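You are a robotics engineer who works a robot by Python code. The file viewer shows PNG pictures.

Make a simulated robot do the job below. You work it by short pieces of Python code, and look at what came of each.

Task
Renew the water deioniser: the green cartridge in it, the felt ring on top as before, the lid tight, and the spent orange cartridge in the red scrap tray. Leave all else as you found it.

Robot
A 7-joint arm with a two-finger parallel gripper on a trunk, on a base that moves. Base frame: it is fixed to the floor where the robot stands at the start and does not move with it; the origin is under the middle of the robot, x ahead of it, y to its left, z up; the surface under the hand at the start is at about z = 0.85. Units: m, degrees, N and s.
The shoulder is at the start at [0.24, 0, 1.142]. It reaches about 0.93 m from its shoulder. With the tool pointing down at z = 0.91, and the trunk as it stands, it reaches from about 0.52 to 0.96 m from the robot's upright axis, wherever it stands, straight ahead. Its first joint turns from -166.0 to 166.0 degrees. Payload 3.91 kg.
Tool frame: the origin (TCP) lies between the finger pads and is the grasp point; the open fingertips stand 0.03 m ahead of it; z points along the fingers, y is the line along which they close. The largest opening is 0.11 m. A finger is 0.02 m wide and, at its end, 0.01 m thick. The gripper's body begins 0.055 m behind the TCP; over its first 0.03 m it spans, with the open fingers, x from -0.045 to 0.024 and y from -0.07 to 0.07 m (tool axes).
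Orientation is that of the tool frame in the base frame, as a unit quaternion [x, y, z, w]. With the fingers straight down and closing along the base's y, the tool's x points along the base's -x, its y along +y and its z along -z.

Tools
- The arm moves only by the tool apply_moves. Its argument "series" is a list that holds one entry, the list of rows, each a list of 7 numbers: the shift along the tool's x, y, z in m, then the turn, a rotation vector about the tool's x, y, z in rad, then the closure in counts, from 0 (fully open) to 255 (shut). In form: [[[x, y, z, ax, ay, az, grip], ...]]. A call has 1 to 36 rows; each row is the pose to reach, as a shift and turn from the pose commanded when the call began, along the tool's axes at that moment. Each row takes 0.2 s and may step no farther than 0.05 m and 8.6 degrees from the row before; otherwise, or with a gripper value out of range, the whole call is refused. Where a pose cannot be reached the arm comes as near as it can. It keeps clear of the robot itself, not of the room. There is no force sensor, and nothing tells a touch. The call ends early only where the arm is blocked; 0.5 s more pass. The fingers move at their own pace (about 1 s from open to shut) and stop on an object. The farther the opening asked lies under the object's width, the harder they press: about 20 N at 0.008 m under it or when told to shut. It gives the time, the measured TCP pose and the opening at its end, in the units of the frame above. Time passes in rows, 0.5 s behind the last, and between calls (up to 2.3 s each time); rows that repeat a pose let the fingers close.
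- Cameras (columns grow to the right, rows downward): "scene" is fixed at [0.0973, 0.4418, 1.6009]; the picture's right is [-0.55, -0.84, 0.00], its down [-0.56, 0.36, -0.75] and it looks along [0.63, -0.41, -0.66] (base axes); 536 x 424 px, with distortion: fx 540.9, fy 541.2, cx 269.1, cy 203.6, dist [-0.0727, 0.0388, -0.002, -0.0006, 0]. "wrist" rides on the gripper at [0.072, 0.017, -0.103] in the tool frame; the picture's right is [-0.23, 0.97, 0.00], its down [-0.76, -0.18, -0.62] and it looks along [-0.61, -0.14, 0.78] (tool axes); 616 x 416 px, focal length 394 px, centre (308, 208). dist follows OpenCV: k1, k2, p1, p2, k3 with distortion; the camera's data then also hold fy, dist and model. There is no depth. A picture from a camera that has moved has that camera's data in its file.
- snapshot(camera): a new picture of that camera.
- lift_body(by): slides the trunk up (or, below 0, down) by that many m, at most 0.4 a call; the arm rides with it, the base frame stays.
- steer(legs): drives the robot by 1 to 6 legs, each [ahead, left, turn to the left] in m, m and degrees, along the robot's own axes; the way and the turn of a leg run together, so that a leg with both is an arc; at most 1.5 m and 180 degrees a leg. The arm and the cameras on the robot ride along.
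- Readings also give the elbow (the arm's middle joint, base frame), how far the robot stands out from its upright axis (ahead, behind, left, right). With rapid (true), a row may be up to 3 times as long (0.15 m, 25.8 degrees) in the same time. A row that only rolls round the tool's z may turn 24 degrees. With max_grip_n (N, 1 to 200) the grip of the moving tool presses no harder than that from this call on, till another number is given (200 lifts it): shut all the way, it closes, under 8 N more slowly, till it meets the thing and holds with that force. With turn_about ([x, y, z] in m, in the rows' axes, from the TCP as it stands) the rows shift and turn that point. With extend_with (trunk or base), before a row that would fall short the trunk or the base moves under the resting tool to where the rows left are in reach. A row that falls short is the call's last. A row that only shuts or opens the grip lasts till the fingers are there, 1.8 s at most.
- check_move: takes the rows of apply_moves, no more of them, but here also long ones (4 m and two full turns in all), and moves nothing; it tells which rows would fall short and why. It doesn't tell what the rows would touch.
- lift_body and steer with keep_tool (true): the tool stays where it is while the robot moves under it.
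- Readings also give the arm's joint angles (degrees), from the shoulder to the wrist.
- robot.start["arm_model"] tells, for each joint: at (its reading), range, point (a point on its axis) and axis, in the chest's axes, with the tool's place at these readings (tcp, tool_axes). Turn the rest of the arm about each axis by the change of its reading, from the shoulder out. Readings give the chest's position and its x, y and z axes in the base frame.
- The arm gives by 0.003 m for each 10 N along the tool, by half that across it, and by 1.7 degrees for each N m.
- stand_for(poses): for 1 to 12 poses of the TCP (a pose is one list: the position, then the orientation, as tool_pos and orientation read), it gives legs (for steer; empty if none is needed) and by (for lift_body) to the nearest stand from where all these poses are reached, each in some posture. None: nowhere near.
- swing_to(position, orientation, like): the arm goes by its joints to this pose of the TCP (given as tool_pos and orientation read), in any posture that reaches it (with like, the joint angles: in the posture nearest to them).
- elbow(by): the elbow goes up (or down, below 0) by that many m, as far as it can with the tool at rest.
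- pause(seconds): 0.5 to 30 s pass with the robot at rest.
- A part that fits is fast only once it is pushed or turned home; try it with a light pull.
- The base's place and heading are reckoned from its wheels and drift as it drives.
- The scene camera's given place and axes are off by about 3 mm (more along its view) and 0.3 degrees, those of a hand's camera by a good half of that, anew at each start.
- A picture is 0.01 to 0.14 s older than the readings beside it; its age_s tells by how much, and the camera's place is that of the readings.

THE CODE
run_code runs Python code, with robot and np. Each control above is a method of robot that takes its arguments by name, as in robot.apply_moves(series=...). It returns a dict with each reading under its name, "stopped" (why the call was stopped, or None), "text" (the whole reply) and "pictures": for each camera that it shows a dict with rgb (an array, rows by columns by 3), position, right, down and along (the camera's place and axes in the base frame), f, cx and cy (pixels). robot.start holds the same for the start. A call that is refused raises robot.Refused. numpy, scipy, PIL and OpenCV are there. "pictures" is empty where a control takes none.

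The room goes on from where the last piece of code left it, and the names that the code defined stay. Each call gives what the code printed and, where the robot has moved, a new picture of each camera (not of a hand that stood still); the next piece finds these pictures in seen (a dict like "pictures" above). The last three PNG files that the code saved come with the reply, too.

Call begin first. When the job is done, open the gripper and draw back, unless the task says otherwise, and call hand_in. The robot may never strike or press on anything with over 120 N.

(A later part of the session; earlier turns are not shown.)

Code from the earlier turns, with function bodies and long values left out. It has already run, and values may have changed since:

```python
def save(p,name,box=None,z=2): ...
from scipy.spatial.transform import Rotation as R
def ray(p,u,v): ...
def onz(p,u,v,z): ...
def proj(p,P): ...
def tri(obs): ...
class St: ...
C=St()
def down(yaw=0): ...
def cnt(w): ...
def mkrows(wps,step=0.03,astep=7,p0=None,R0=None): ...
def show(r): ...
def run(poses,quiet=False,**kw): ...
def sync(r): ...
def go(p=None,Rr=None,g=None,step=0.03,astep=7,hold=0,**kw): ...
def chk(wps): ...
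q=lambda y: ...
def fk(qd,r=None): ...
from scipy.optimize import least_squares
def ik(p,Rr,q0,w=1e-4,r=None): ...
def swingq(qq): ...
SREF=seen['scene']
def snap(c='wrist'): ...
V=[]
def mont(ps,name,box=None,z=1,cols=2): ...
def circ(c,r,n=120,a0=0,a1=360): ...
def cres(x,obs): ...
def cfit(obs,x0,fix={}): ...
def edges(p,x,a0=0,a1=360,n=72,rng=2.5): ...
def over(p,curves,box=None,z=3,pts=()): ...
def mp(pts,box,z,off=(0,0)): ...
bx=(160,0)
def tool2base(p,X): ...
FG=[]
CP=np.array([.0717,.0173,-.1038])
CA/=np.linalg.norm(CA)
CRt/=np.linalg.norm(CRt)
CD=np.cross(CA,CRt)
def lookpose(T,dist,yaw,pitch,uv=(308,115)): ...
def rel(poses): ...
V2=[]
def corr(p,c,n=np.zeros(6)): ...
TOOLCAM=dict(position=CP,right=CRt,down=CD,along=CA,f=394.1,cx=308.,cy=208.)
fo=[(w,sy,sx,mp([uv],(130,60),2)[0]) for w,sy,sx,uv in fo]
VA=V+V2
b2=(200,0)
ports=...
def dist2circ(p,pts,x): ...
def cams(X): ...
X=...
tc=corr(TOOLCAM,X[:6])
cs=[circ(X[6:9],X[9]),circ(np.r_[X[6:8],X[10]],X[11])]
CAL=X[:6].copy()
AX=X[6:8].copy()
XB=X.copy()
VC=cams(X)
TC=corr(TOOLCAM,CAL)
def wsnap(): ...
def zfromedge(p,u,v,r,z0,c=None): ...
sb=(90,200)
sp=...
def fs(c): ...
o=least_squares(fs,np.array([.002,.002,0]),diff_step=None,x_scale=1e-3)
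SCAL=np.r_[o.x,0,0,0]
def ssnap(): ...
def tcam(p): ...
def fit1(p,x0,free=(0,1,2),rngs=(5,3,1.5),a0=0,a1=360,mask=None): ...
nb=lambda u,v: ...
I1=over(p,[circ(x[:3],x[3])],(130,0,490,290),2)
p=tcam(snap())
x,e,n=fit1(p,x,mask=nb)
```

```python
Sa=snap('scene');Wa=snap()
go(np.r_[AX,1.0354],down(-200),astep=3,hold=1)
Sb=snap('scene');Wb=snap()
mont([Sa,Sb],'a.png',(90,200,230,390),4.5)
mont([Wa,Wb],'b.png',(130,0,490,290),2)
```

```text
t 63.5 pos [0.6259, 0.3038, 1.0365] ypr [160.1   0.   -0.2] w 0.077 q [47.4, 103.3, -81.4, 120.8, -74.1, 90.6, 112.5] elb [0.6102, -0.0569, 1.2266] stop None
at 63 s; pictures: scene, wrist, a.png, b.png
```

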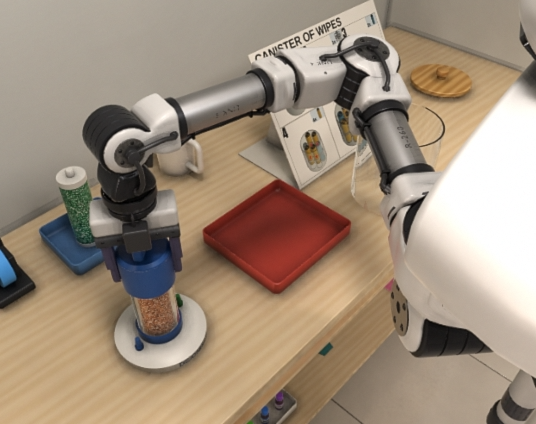

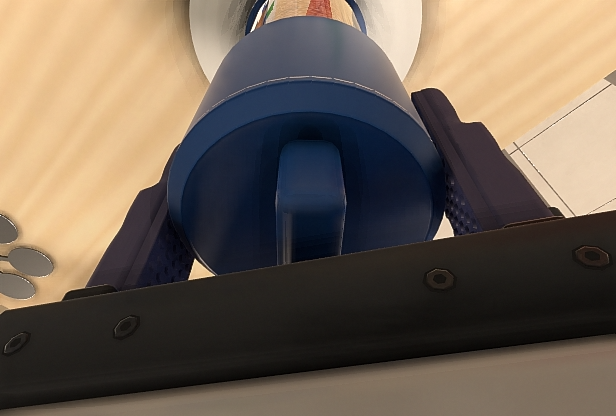

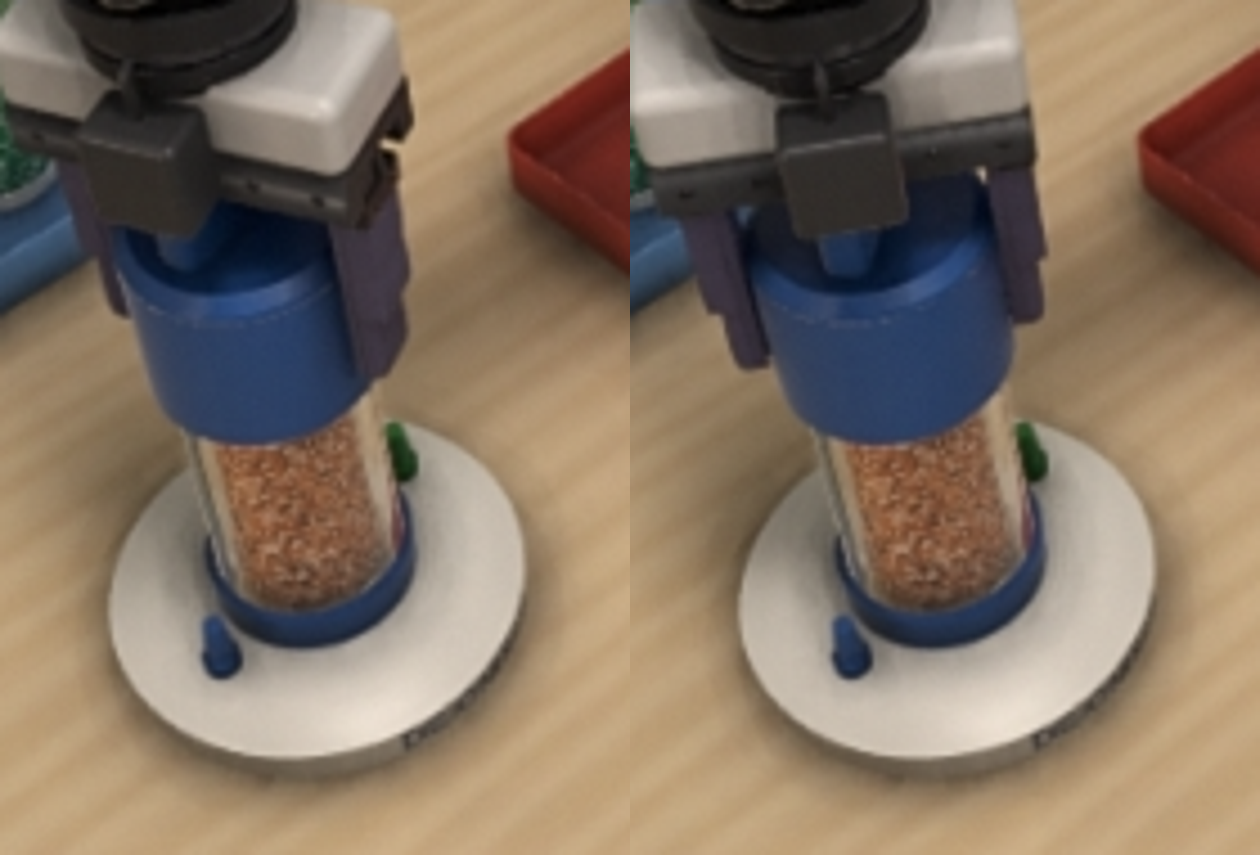

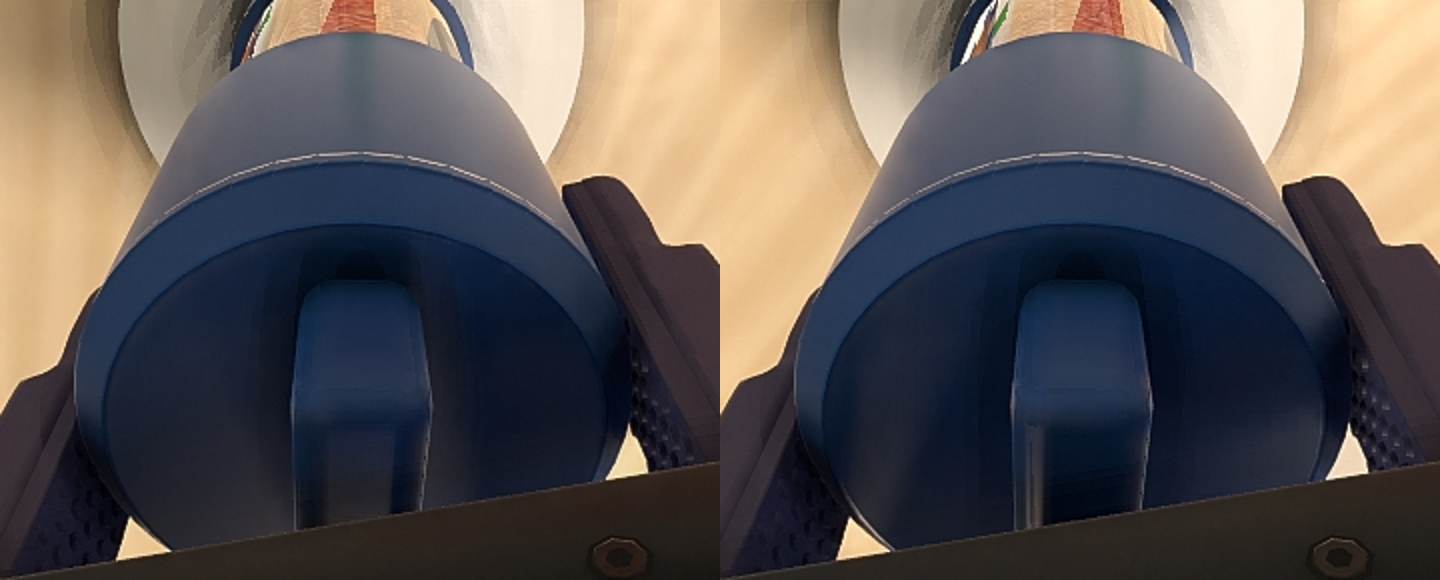

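```python
def lidz(S):
    q=corr(S,SCAL); x,e,n=fit1(q,[*AX,lidz.z,.0392],free=(2,),rngs=(2.5,1.5),a0=140,a1=205); lidz.z=x[2]; return round(x[2],4)
lidz.z=.9895
print(lidz(SREF),lidz(Sa),lidz(Sb))
def lidtool(W):
    x,e,n=fit1(tcam(W),[0,0,-.0164,.0391],mask=nb);return x[:3]
SS=[]
for yaw in(-140,-80,-20):
    go(np.r_[AX,1.035+.004*(yaw+230)/360],down(yaw),astep=5,hold=1)
    S=snap('scene');SS.append(S);print(yaw,lidz(S),lidtool(snap()))
mont(SS,'a.png',(90,200,230,390),3.5,cols=3)
```

```text
0.9896 0.9896 0.9898
t 66.2 pos [0.6265, 0.3018, 1.036] ypr [-140.1   -0.2   -0.2] w 0.077 q [46.7, 98.5, -78.7, 120.9, -76.9, 95.4, 53.9] elb [0.6165, -0.0561, 1.2003] stop None
-140 0.9903 [ 0.0003 -0.0001 -0.0166]
t 69.0 pos [0.6276, 0.3029, 1.0367] ypr [-80.2  -0.2   0. ] w 0.077 q [46.4, 95.9, -77.7, 121.2, -78.8, 97.4, -5.5] elb [0.6185, -0.0569, 1.1846] stop None
-80 0.9907 [ 0.0004 -0.0003 -0.0163]
t 71.7 pos [0.6284, 0.3029, 1.0379] ypr [-19.9  -0.2   0.2] w 0.077 q [46.2, 95.4, -76.5, 120.7, -78.4, 98.5, -65.8] elb [0.6191, -0.0539, 1.1814] stop None
-20 0.9913 [ 0.0003 -0.0002 -0.0163]
at 72 s; pictures: scene, wrist, a.png
```

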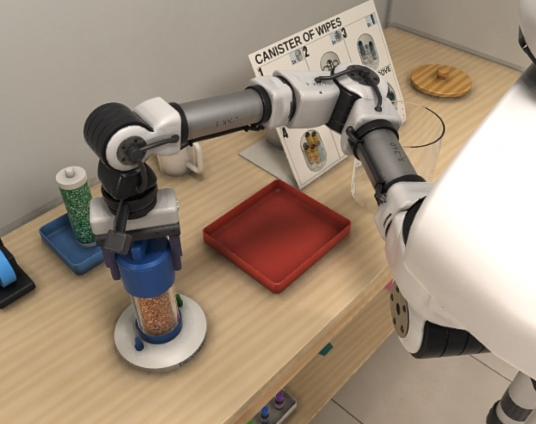

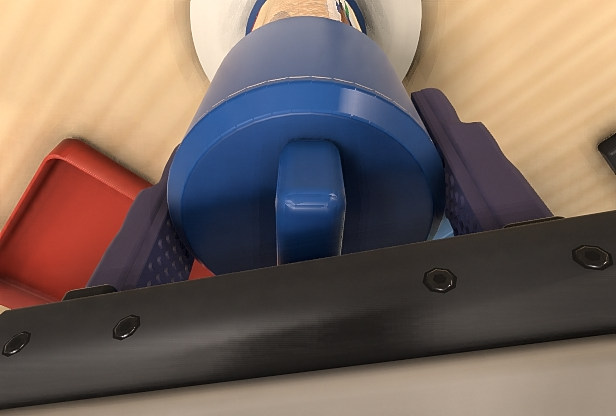

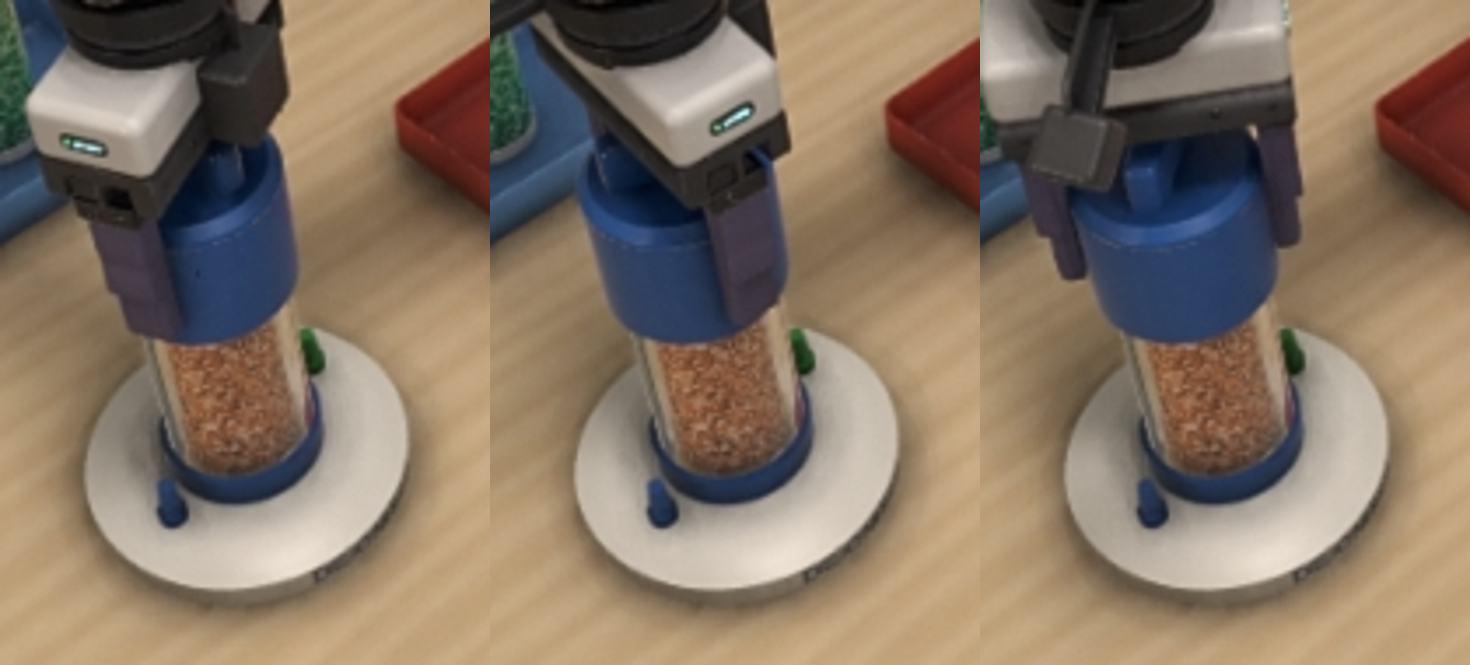

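```python
for yaw in(25,70):
    go(np.r_[AX,1.0356+.003*(yaw+230)/360],down(yaw),astep=5,hold=1)
    S=snap('scene');print(yaw,lidz(S),lidtool(snap()))
go(C.p+[0,0,.002],hold=1);S=snap('scene');print(lidz(S),lidtool(snap()))
```

```text
t 73.8 pos [0.628, 0.3035, 1.038] ypr [24.7  0.   0.1] w 0.077 q [46.0, 95.0, -76.5, 120.7, -78.6, 98.7, -110.6] elb [0.6207, -0.0538, 1.1777] stop None
25 0.9916 [ 0.0004 -0.0001 -0.0165]
t 76.0 pos [0.6273, 0.3039, 1.0373] ypr [69.8  0.2 -0.1] w 0.077 q [45.8, 94.3, -76.9, 120.8, -79.3, 98.9, -155.4] elb [0.6217, -0.0521, 1.1814] stop None
70 0.9918 [ 0.0004 -0.0001 -0.0165]
t 76.4 pos [0.6273, 0.3039, 1.0373] ypr [69.8  0.2 -0.1] w 0.077 q [45.8, 94.3, -76.8, 120.9, -79.3, 99.0, -155.4] elb [0.6217, -0.0521, 1.1814] stop None
0.9919 [ 0.0009  0.     -0.0163]
at 76 s; pictures: scene, wrist
```

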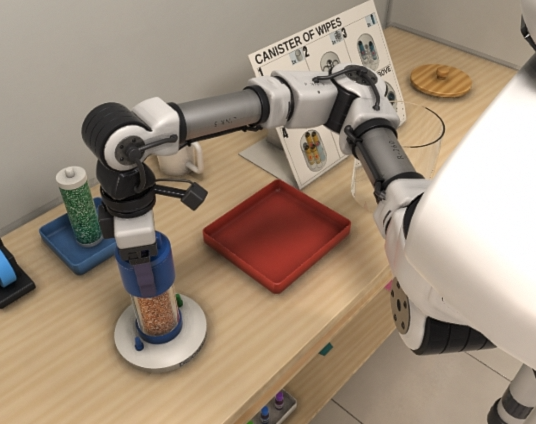

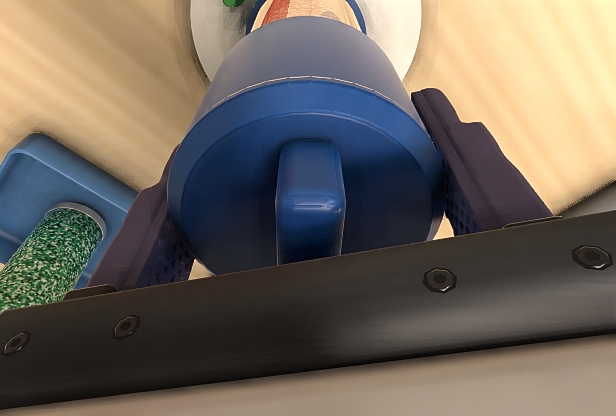

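```python
def spin(y0,y1,z0,z1,astep=5,hold=1,g=None,c=None,**kw):
    c=AX if c is None else c
    g=C.g if g is None else g
    n=int(np.ceil(abs(y1-y0)/astep-1e-6))
    ps=[(np.r_[c,z0+(z1-z0)*i/n],down(y0+(y1-y0)*i/n),g) for i in range(1,n+1)]
    return run(ps+[ps[-1]]*hold,**kw)
go(np.r_[AX,1.0375],quiet=True)
go(g=0,hold=4)
spin(70,-230,1.0375,1.0375,astep=15,hold=2)
go(g=255,hold=5)
print(lidz(snap('scene')),lidtool(snap()))
y=-230
for k in range(4):
    z=1.0375+.003*(y+45+230)/360+.0015
    spin(y,y+45,C.p[2],z);y+=45
    print('turned',300+y+230,'cmd',round(z,4),lidz(snap('scene')),lidtool(snap()))
```

```text
t 78.6 pos [0.6256, 0.3036, 1.0374] ypr [69.8  0.2 -0.1] w 0.11 q [45.9, 94.2, -77.0, 121.1, -79.4, 98.9, -155.2] elb [0.6225, -0.052, 1.1793] stop None
t 83.2 pos [0.6276, 0.3041, 1.0362] ypr [129.9   0.1   0.3] w 0.11 q [48.3, 108.1, -85.0, 121.3, -71.8, 84.6, 141.1] elb [0.5989, -0.0539, 1.2646] stop None
t 85.2 pos [0.6274, 0.3043, 1.0364] ypr [130.    0.    0.3] w 0.0771 q [48.3, 108.2, -85.0, 121.2, -71.8, 84.6, 141.0] elb [0.5989, -0.0539, 1.2646] stop None
0.9919 [ 0.0007 -0.0001 -0.0181]
t 87.4 pos [0.6267, 0.3036, 1.0375] ypr [175.    0.2   0.1] w 0.0771 q [47.8, 103.4, -82.1, 121.2, -74.3, 89.6, 97.4] elb [0.609, -0.0613, 1.2335] stop None
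turned 345 cmd 1.0394 0.9922 [ 0.0006 -0.0001 -0.0179]
t 89.5 pos [0.6269, 0.3031, 1.0379] ypr [-139.8    0.2   -0.1] w 0.0771 q [47.0, 99.1, -79.6, 121.1, -76.6, 94.2, 53.3] elb [0.6146, -0.0577, 1.2066] stop None
turned 390 cmd 1.0398 0.993 [ 0.0006 -0.0003 -0.0178]
t 91.6 pos [0.628, 0.3031, 1.037] ypr [-95.1   0.1  -0.2] w 0.0771 q [46.3, 95.9, -77.8, 121.0, -78.4, 97.5, 9.3] elb [0.6217, -0.0511, 1.1923] stop None
turned 435 cmd 1.0401 0.9932 [ 0.0006 -0.0003 -0.0179]
t 93.7 pos [0.6282, 0.3023, 1.0381] ypr [-50.3  -0.1  -0.2] w 0.0771 q [46.1, 95.1, -77.3, 121.0, -79.1, 98.4, -35.3] elb [0.6194, -0.0517, 1.182] stop None
turned 480 cmd 1.0405 0.9938 [ 0.0006 -0.0001 -0.0178]
at 94 s; pictures: scene, wrist
```

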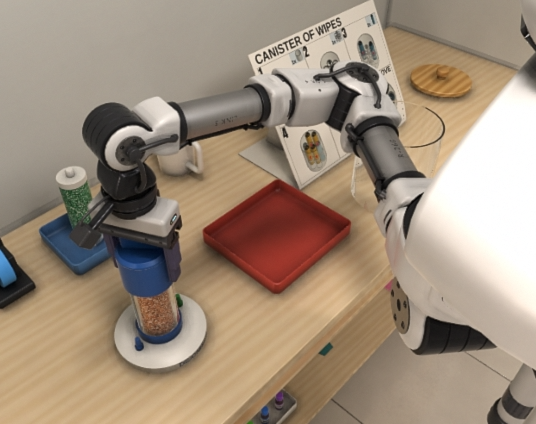

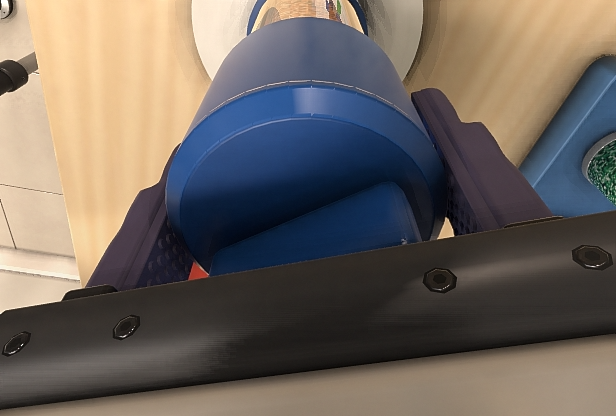

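```python
go(C.p+[0,0,.002],hold=2);S=snap('scene');print(lidz(S),lidtool(snap()))
```

```text
t 94.4 pos [0.6282, 0.3024, 1.0381] ypr [-50.2  -0.   -0.3] w 0.0771 q [46.1, 95.1, -77.2, 121.1, -79.0, 98.5, -35.4] elb [0.6202, -0.054, 1.1845] stop None
0.9938 [ 0.0006 -0.0001 -0.018 ]
at 94 s; pictures: scene, wrist
```

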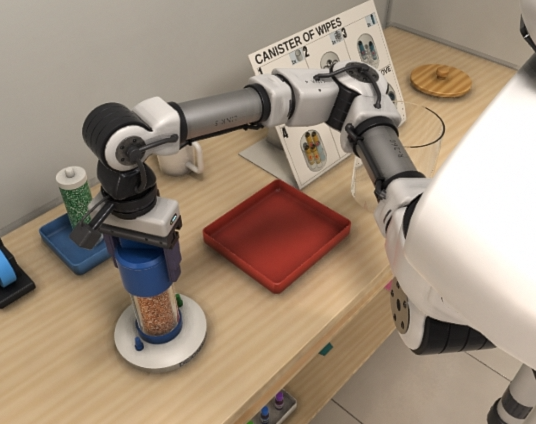

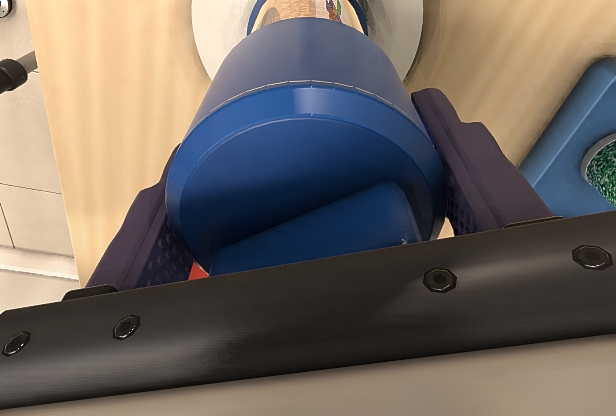

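```python
go(C.p-[0,0,.002],quiet=True)
for k in range(4):
    z=1.0375+.003*(y+30+230)/360+.0015
    spin(y,y+30,C.p[2],z);y+=30
    print('turned',300+y+230,'cmd',round(z,4),lidz(snap('scene')),lidtool(snap()))
go(C.p+[0,0,.002],hold=2);S=snap('scene');print(lidz(S),lidtool(snap()))
```

```text
t 96.4 pos [0.6284, 0.3027, 1.0384] ypr [-20.1  -0.1  -0.2] w 0.0771 q [46.3, 96.0, -77.9, 121.0, -78.6, 97.4, -65.7] elb [0.6202, -0.0573, 1.1904] stop None
turned 510 cmd 1.0408 0.994 [ 0.0006 -0.0002 -0.0179]
t 97.9 pos [0.6278, 0.3023, 1.0379] ypr [ 9.9 -0.1 -0.1] w 0.0771 q [46.6, 96.7, -78.8, 121.2, -78.5, 96.1, -95.9] elb [0.6164, -0.0551, 1.2003] stop None
turned 540 cmd 1.041 0.9942 [ 0.0007 -0.0001 -0.0181]
t 99.5 pos [0.6276, 0.3027, 1.0382] ypr [40.  0. -0.] w 0.0771 q [46.1, 94.5, -77.5, 121.3, -79.8, 98.2, -125.5] elb [0.6207, -0.053, 1.1876] stop None
turned 570 cmd 1.0413 0.9943 [ 0.0007 -0.0001 -0.0182]
t 100.9 pos [0.6282, 0.3038, 1.0384] ypr [69.8 -0.2 -0. ] w 0.0771 q [46.2, 95.0, -78.4, 121.4, -79.9, 97.2, -155.3] elb [0.6216, -0.054, 1.1937] stop None
turned 600 cmd 1.0415 0.9945 [ 0.0007 -0.0001 -0.0182]
t 101.6 pos [0.6282, 0.3038, 1.0384] ypr [70.  -0.1  0.1] w 0.0771 q [46.3, 95.0, -78.3, 121.5, -79.8, 97.2, -155.4] elb [0.6216, -0.054, 1.1937] stop None
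0.9944 [ 0.0007 -0.0001 -0.0181]
at 102 s; pictures: scene, wrist
```

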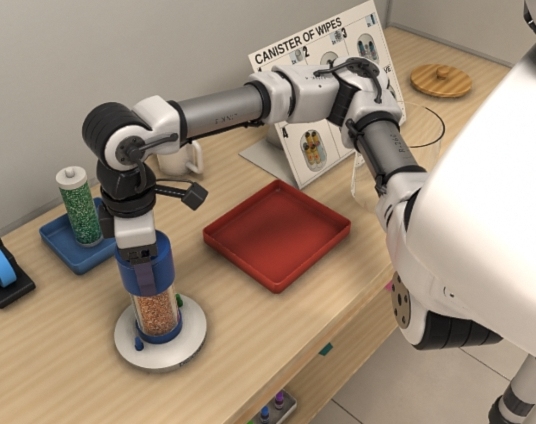

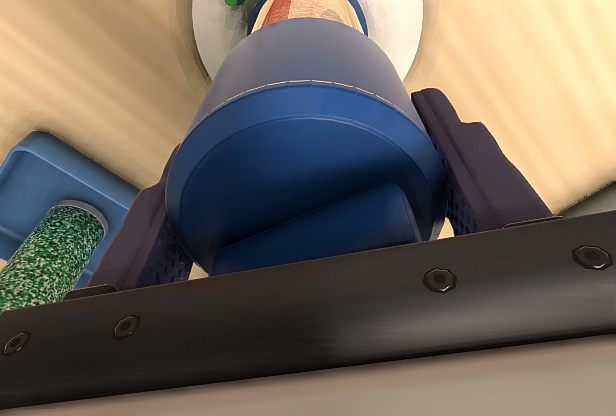

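```python
go(np.r_[AX,1.040],quiet=True)
go(g=0,hold=4)
spin(70,-230,1.040,1.040,astep=15,hold=2)
go(g=255,hold=5)
print(lidz(snap('scene')),lidtool(snap()))
y=-230
for k in range(6):
    z=1.040+.003*(y+30+230)/360+.002
    spin(y,y+30,C.p[2],z);y+=30
    print('turned',600+y+230,'cmd',round(z,4),lidz(snap('scene')),lidtool(snap()))
```

```text
t 103.8 pos [0.6259, 0.3033, 1.0398] ypr [70.   0.3  0.4] w 0.1096 q [46.4, 94.7, -78.2, 121.5, -79.5, 97.2, -155.6] elb [0.6196, -0.0536, 1.1908] stop None
t 108.5 pos [0.628, 0.3033, 1.0368] ypr [129.9   0.2   0.4] w 0.1096 q [48.3, 108.2, -86.1, 121.3, -72.2, 83.6, 140.9] elb [0.6024, -0.0563, 1.2704] stop None
t 110.4 pos [0.6267, 0.3034, 1.0384] ypr [129.9   0.3   0.2] w 0.0779 q [48.2, 108.2, -86.1, 121.3, -72.1, 83.7, 140.9] elb [0.6024, -0.0563, 1.2704] stop None
0.9945 [-0.0002 -0.0001 -0.0186]
t 112.1 pos [0.6267, 0.3035, 1.0386] ypr [160.    0.3   0.1] w 0.0779 q [47.9, 105.0, -84.0, 121.2, -73.8, 87.2, 112.0] elb [0.6046, -0.0578, 1.2539] stop None
turned 630 cmd 1.0423 0.9946 [-0.0002 -0.0001 -0.0185]
t 113.7 pos [0.6267, 0.3035, 1.0389] ypr [-170.1    0.3   -0.1] w 0.0779 q [47.4, 102.4, -82.6, 121.2, -75.3, 89.9, 82.8] elb [0.6089, -0.0593, 1.2372] stop None
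turned 660 cmd 1.0425 0.9948 [-0.0002 -0.0001 -0.0186]
t 115.2 pos [0.6277, 0.3034, 1.0391] ypr [-139.9    0.2   -0.2] w 0.0779 q [47.0, 99.7, -80.8, 121.2, -76.8, 93.0, 53.3] elb [0.6158, -0.0574, 1.2192] stop None
turned 690 cmd 1.0428 0.9952 [-0.0002 -0.0001 -0.0186]
t 116.7 pos [0.6276, 0.3034, 1.0394] ypr [-110.1   -0.    -0.3] w 0.0779 q [46.6, 97.6, -79.5, 121.3, -78.1, 95.1, 24.1] elb [0.6159, -0.0569, 1.2083] stop None
turned 720 cmd 1.043 0.9954 [-0.0002 -0.0002 -0.0184]
t 118.2 pos [0.6276, 0.3034, 1.0396] ypr [-80.   -0.   -0.3] w 0.0779 q [46.1, 94.9, -78.2, 121.4, -79.8, 97.7, -5.4] elb [0.6201, -0.0529, 1.1928] stop None
turned 750 cmd 1.0433 0.9954 [-0.0002 -0.0001 -0.0185]
t 119.7 pos [0.6279, 0.3038, 1.0404] ypr [-49.9  -0.2  -0.2] w 0.0779 q [46.4, 95.6, -78.7, 121.5, -79.5, 96.7, -35.7] elb [0.6192, -0.0546, 1.2003] stop None
turned 780 cmd 1.0435 0.9959 [-0.0003 -0.     -0.0183]
at 120 s; pictures: scene, wrist
```

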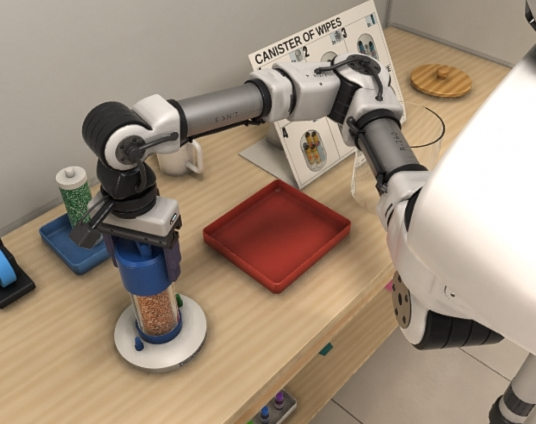

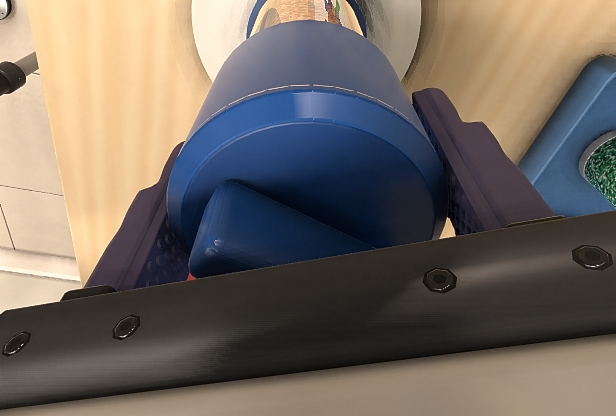

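```python
Sa=snap('scene')
go(C.p+[0,0,.004],step=.002,hold=2);S=snap('scene');print(lidz(S),lidtool(snap()))
mont([Sa,S],'a.png',(90,200,230,390),4.5)
```

```text
t 120.5 pos [0.6274, 0.3037, 1.0407] ypr [-49.9   0.   -0.1] w 0.0779 q [46.4, 95.6, -78.5, 121.4, -79.3, 96.9, -35.7] elb [0.6192, -0.0546, 1.2003] stop None
0.9966 [-0.0003 -0.     -0.0182]
at 121 s; pictures: scene, wrist, a.png
```

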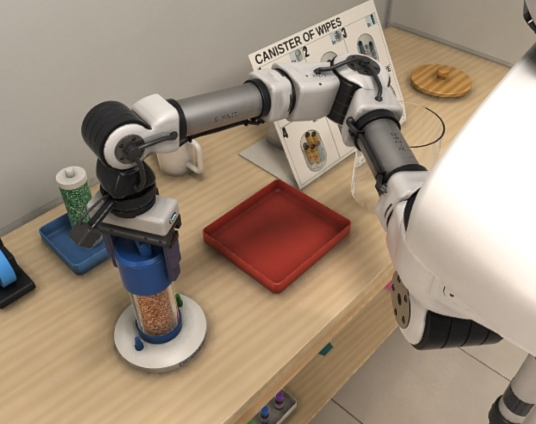

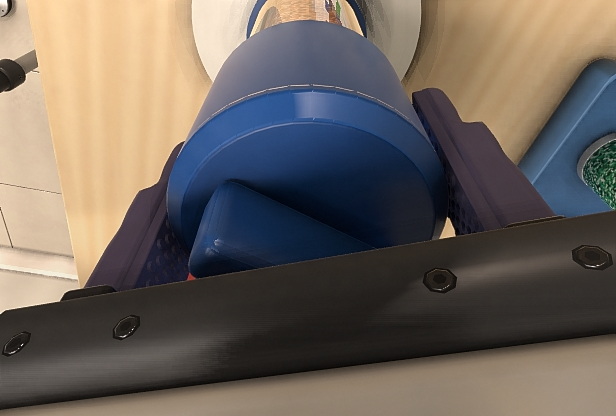

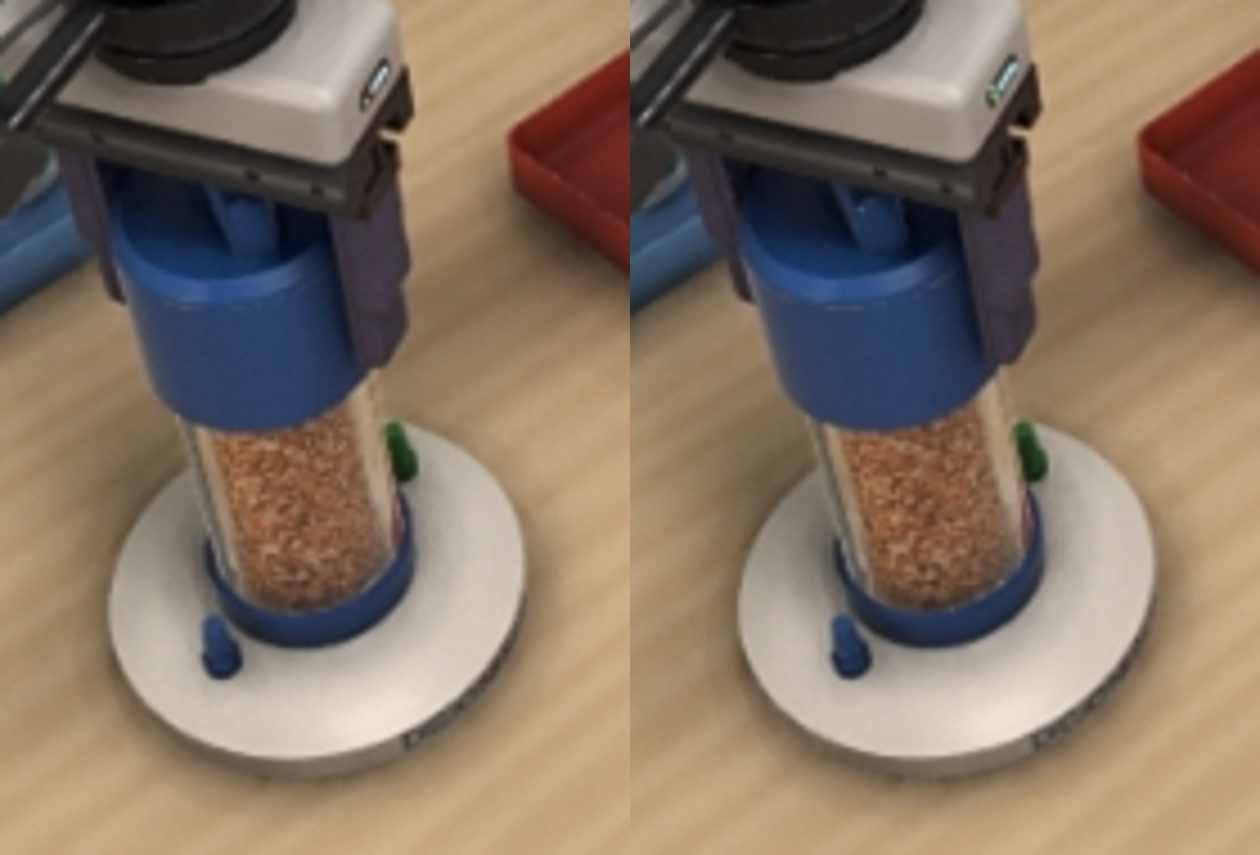

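```python
go(C.p-[0,0,.004],step=.002,quiet=True)
for k in range(4):
    z=1.040+.003*(y+30+230)/360+.002
    spin(y,y+30,C.p[2],z);y+=30
    print('turned',600+y+230,'cmd',round(z,4),lidz(snap('scene')),lidtool(snap()))
go(C.p+[0,0,.003],step=.002,hold=2);S=snap('scene');print(lidz(S),lidtool(snap()))
```

```text
t 122.7 pos [0.6259, 0.3041, 1.0406] ypr [-19.8  -0.2   0.1] w 0.0779 q [46.0, 93.7, -77.5, 121.6, -80.5, 98.6, -65.3] elb [0.6202, -0.0554, 1.1853] stop None
turned 810 cmd 1.0437 0.996 [-0.0002 -0.0001 -0.0182]
t 124.2 pos [0.6259, 0.3041, 1.0408] ypr [10.1 -0.2  0. ] w 0.0779 q [46.3, 94.0, -78.6, 121.8, -80.7, 97.4, -95.5] elb [0.6198, -0.056, 1.1931] stop None
turned 840 cmd 1.044 0.9962 [-0.0002 -0.0001 -0.0185]
t 125.7 pos [0.6277, 0.3039, 1.0404] ypr [39.8 -0.1  0.1] w 0.0779 q [46.5, 94.8, -79.4, 121.8, -80.4, 96.3, -125.4] elb [0.6171, -0.0564, 1.2012] stop None
turned 870 cmd 1.0443 0.9964 [-0.0002 -0.     -0.0184]
t 127.2 pos [0.6278, 0.3039, 1.0406] ypr [69.9  0.1  0.1] w 0.0779 q [46.2, 93.0, -78.4, 121.7, -81.3, 98.1, -155.3] elb [0.6199, -0.0531, 1.1911] stop None
turned 900 cmd 1.0445 0.9966 [-0.0001 -0.0001 -0.0185]
t 128.1 pos [0.6277, 0.3039, 1.0406] ypr [70.   0.1  0.1] w 0.0779 q [46.2, 93.0, -78.3, 121.9, -81.2, 98.1, -155.2] elb [0.621, -0.0558, 1.1888] stop None
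0.9965 [-0.0002 -0.     -0.0184]
at 128 s; pictures: scene, wrist
```

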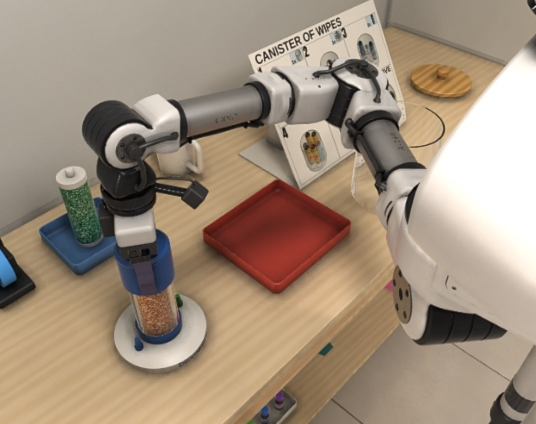

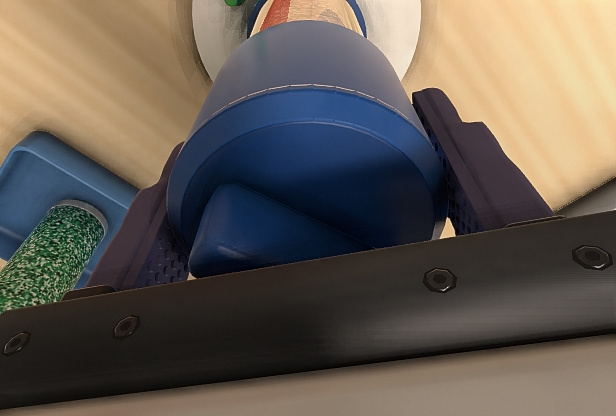

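```python
print(C.last['text'],C.p)
go(np.r_[AX,1.043],quiet=True)
go(g=0,hold=4); print(lidz(snap('scene')))
spin(70,-230,1.043,1.043,astep=15,hold=2)
r=go(g=255,hold=5); print(r['text'])
print(lidz(snap('scene')),lidtool(snap()))
```

```text
t: 128.1
tool_pos: [0.6277, 0.3039, 1.0406]
orientation: [-0.574, 0.819, 0.001, 0.0]
width: 0.0779
joint angles: [46.2, 93.0, -78.3, 121.9, -81.2, 98.1, -155.2]
elbow: [0.621, -0.0558, 1.1888]
joints allow a turn about the tool's z of: [330.0, -10.0]
trunk travel left (down, up): [-0.676, 0.007]
robot x, y, heading: [0.0619, 0.0077, 18.3]
stands out: [0.69, 0.34, 0.34, 0.34]
chest position: [0.194, 0.0531, 1.1631]
chest axes: [[0.9502, 0.3115, -0.0014], [-0.3115, 0.9502, -0.0002], [0.0012, 0.0006, 1.0]] [0.6268 0.3032 1.0475]
t 130.3 pos [0.6262, 0.3027, 1.0429] ypr [70.   0.1  0.1] w 0.1098 q [46.3, 93.1, -78.2, 121.8, -81.0, 98.2, -155.3] elb [0.6167, -0.0556, 1.1886] stop None
0.9963
t 134.9 pos [0.6278, 0.3027, 1.041] ypr [129.9   0.1   0. ] w 0.1098 q [48.2, 109.3, -86.8, 121.5, -71.9, 82.6, 140.8] elb [0.6001, -0.0571, 1.2825] stop None
t 136.8 pos [0.6273, 0.3026, 1.0412] ypr [129.9   0.1   0.2] w 0.0772 q [48.2, 109.3, -86.8, 121.6, -71.9, 82.6, 140.8] elb [0.6001, -0.0571, 1.2825] stop None
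t: 136.8
tool_pos: [0.6273, 0.3026, 1.0412]
orientation: [0.906, -0.423, -0.001, -0.001]
width: 0.0772
joint angles: [48.2, 109.3, -86.8, 121.6, -71.9, 82.6, 140.8]
elbow: [0.6001, -0.0571, 1.2825]
joints allow a turn about the tool's z of: [30.0, -310.0]
trunk travel left (down, up): [-0.676, 0.007]
robot x, y, heading: [0.0619, 0.0077, 18.4]
stands out: [0.692, 0.34, 0.34, 0.34]
chest position: [0.193, 0.0528, 1.162]
chest axes: [[0.9502, 0.3116, 0.0], [-0.3116, 0.9502, 0.0], [0.0, 0.0, 1.0]]
0.9966 [-0.001  -0.0002 -0.0176]
at 137 s; pictures: scene, wrist
```

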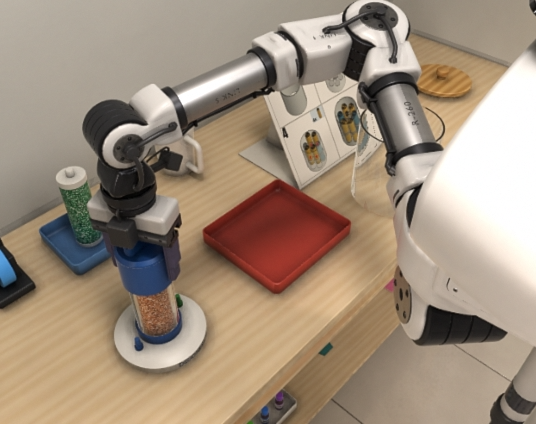

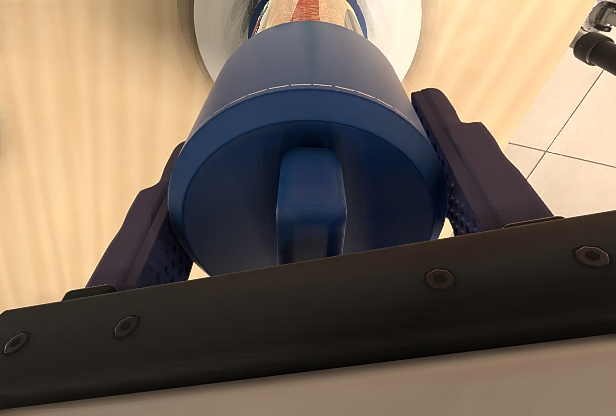

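```python
y=-230
for k in range(10):
    z=1.043+.003*(y+30+230)/360+.002
    spin(y,y+30,C.p[2],z,quiet=True);y+=30
    lz=lidz(snap('scene'))
    print('turned',900+y+230,'cmd',round(z,4),C.last['tool_pos'],lz,lidtool(snap()),C.last['chest axes'][0][2],C.last['chest position'][2])
```

```text
turned 930 cmd 1.0453 [0.6274, 0.3028, 1.0415] 0.9968 [-0.001  -0.0002 -0.0176] -0.0006 1.1619
turned 960 cmd 1.0455 [0.6284, 0.3028, 1.0421] 0.997 [-0.001  -0.0002 -0.0177] -0.0009 1.1618
turned 990 cmd 1.0457 [0.6283, 0.303, 1.0424] 0.9974 [-0.001  -0.0002 -0.0176] -0.0003 1.1615
turned 1020 cmd 1.046 [0.6282, 0.3031, 1.0426] 0.9976 [-0.001  -0.0002 -0.0177] -0.0003 1.1615
turned 1050 cmd 1.0462 [0.6273, 0.3038, 1.0436] 0.9979 [-0.001  -0.0003 -0.0175] -0.0005 1.1606
turned 1080 cmd 1.0465 [0.6271, 0.3037, 1.0438] 0.9984 [-0.0005  0.     -0.0171] -0.0005 1.1574
turned 1110 cmd 1.0467 [0.626, 0.3023, 1.0455] 1.0013 [-0.0007 -0.0001 -0.0169] -0.0004 1.1618
turned 1140 cmd 1.047 [0.6271, 0.3033, 1.0459] 1.0001 [-0.0004 -0.0001 -0.0175] -0.0001 1.1619
turned 1170 cmd 1.0473 [0.6268, 0.3034, 1.046] 1.0011 [-0.0005  0.     -0.0172] 0.0 1.1635
turned 1200 cmd 1.0475 [0.6273, 0.3028, 1.0476] 1.0018 [-0.0005  0.     -0.0172] -0.0001 1.1635
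at 152 s; pictures: scene, wrist
```

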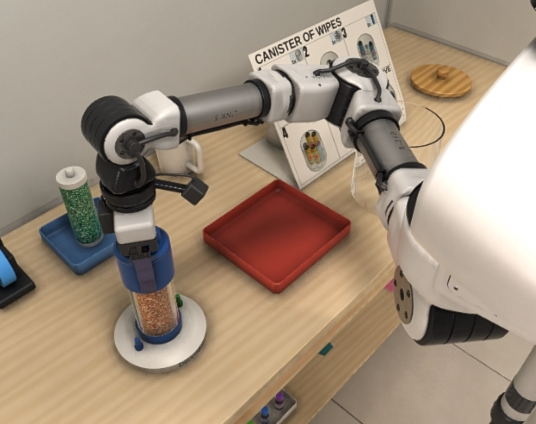

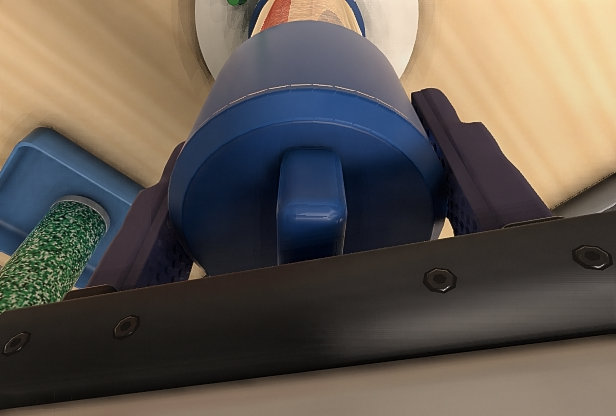

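```python
SS=[]
for z in(1.06,1.085,1.14):
    go(np.r_[AX,z],step=.006,hold=1); SS.append(snap('scene')); print(lidtool(snap()))
mont(SS,'a.png',(80,140,230,390),3.3,cols=3)
```

```text
t 153.2 pos [0.6273, 0.3047, 1.0581] ypr [70.2 -0.1  0.1] w 0.0772 q [45.8, 94.0, -76.2, 120.8, -79.4, 99.7, -155.5] elb [0.6213, -0.0542, 1.1969] stop None
[-0.0006 -0.0001 -0.0171]
t 154.6 pos [0.6274, 0.3041, 1.0851] ypr [70.2 -0.1  0.1] w 0.0772 q [45.4, 95.9, -73.3, 119.5, -76.4, 101.4, -155.6] elb [0.6201, -0.0482, 1.2077] stop None
[-0.0006 -0.     -0.0171]
t 156.8 pos [0.6265, 0.3044, 1.1386] ypr [70.2 -0.   0.2] w 0.0772 q [45.5, 103.3, -69.3, 115.5, -68.6, 102.1, -157.2] elb [0.6091, -0.0472, 1.2566] stop None
[-0.0005  0.     -0.0173]
at 157 s; pictures: scene, wrist, a.png
```

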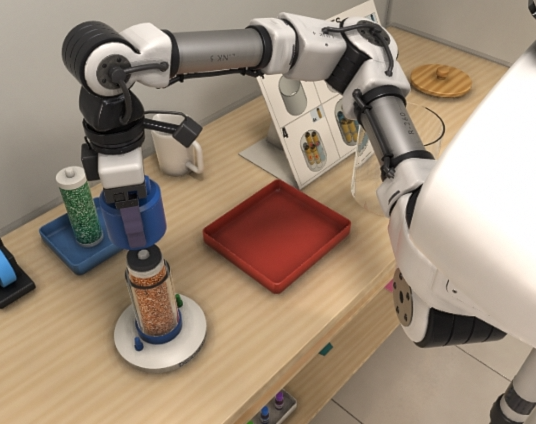

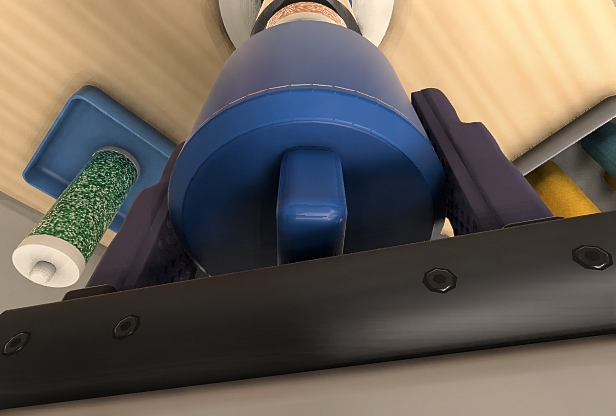

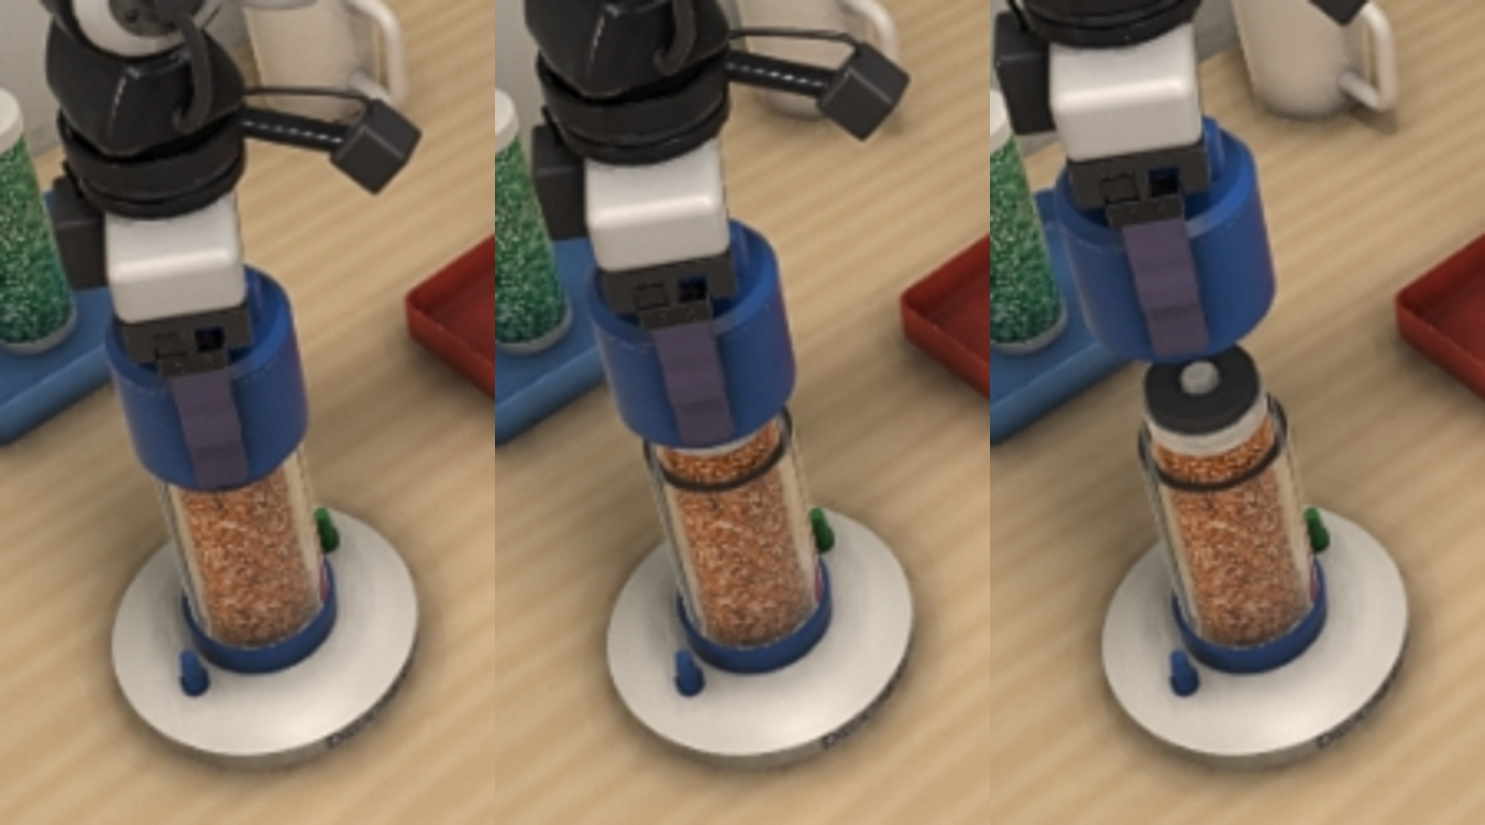

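```python
F0=corr(FG[0],CAL)
for n,uv in dict(disc1=(208,150),disc2=(240,178),tray1=(305,168),tray2=(402,200)).items(): print(n,onz(F0,*uv,.85))
Sc=corr(SREF,SCAL)
for n,uv in dict(tape=(35,289),tape2=(0,309),free=(50,375),free2=(190,205)).items(): print(n,onz(Sc,*uv,.85))
print('table',fit1(Sc,[*AX,.85,.0756],free=(2,),a0=140,a1=200,rngs=(2,1.5)))
PL=np.array([.655,.47])
go(np.r_[AX,1.15],quiet=True)
go(np.r_[PL,1.15],down(0),astep=7)
go(np.r_[PL,1.0],down(-50),astep=7)
```

```text
disc1 [0.652  0.6348 0.85  ]
disc2 [0.599  0.6468 0.85  ]
tray1 [0.541  0.5834 0.85  ]
tray2 [0.4051 0.5448 0.85  ]
tape [0.8361 0.4582 0.85  ]
tape2 [0.8241 0.5234 0.85  ]
free [0.648  0.4865 0.85  ]
free2 [0.887 0.118 0.85 ]
table (array([0.6268, 0.3032, 0.8507, 0.0756]), np.float64(0.6004596572381975), 72)
t 160.0 pos [0.6563, 0.467, 1.1482] ypr [0.1 0.3 0.1] w 0.0772 q [19.4, 112.0, -83.7, 88.1, -67.7, 96.5, -90.7] elb [0.6213, 0.1153, 1.2996] stop None
t 162.2 pos [0.6536, 0.4718, 0.9995] ypr [-49.9   0.4   0. ] w 0.0772 q [18.8, 105.9, -98.3, 95.4, -74.5, 80.5, -37.8] elb [0.6361, 0.1145, 1.2544] stop None
at 162 s; pictures: scene, wrist
```

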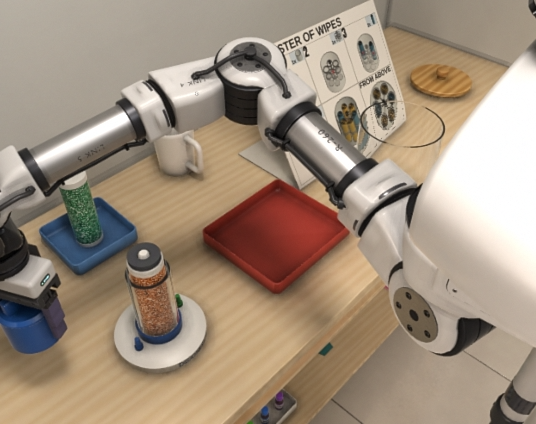

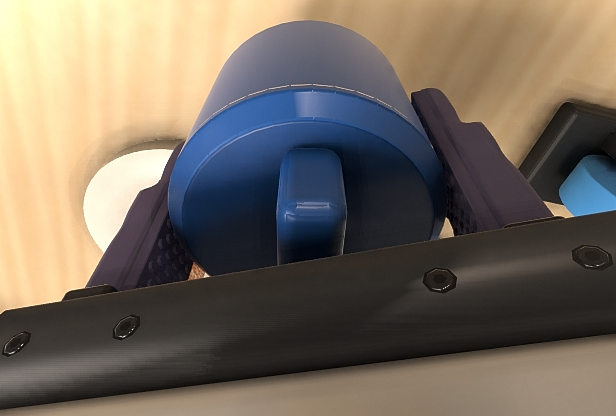

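```python
r=go(np.r_[PL,.935],step=.015); print(fk(r['joint angles'])[2][3:6])
r=go(np.r_[PL,.900],step=.008,hold=1); print(fk(r['joint angles'])[2][3:6])
S=ssnap(); print(fit1(S,[*PL,.856,.0392],free=(2,),a0=140,a1=215,rngs=(4,2,1.5)))
save(S,'a.png',(0,180,230,424),4)
```

```text
t 163.7 pos [0.6549, 0.4712, 0.9347] ypr [-49.9   0.3  -0. ] w 0.0772 q [17.9, 101.1, -103.5, 95.9, -79.8, 75.6, -36.7] elb [0.6431, 0.1187, 1.2222] stop None
[array([0.6433, 0.1197, 1.2222]), array([0.6709, 0.2348, 1.1996]), array([0.6561, 0.4715, 1.139 ])]
t 165.3 pos [0.6538, 0.4699, 0.8981] ypr [-49.9   0.3  -0. ] w 0.0772 q [17.2, 98.4, -106.2, 95.4, -82.6, 73.1, -36.2] elb [0.645, 0.1248, 1.2029] stop None
[array([0.6457, 0.1237, 1.2038]), array([0.6726, 0.2375, 1.1748]), array([0.6558, 0.4713, 1.1042])]
(array([0.655 , 0.47  , 0.8525, 0.0392]), np.float64(0.5270242358044565), 118)
at 165 s; pictures: scene, wrist, a.png
```

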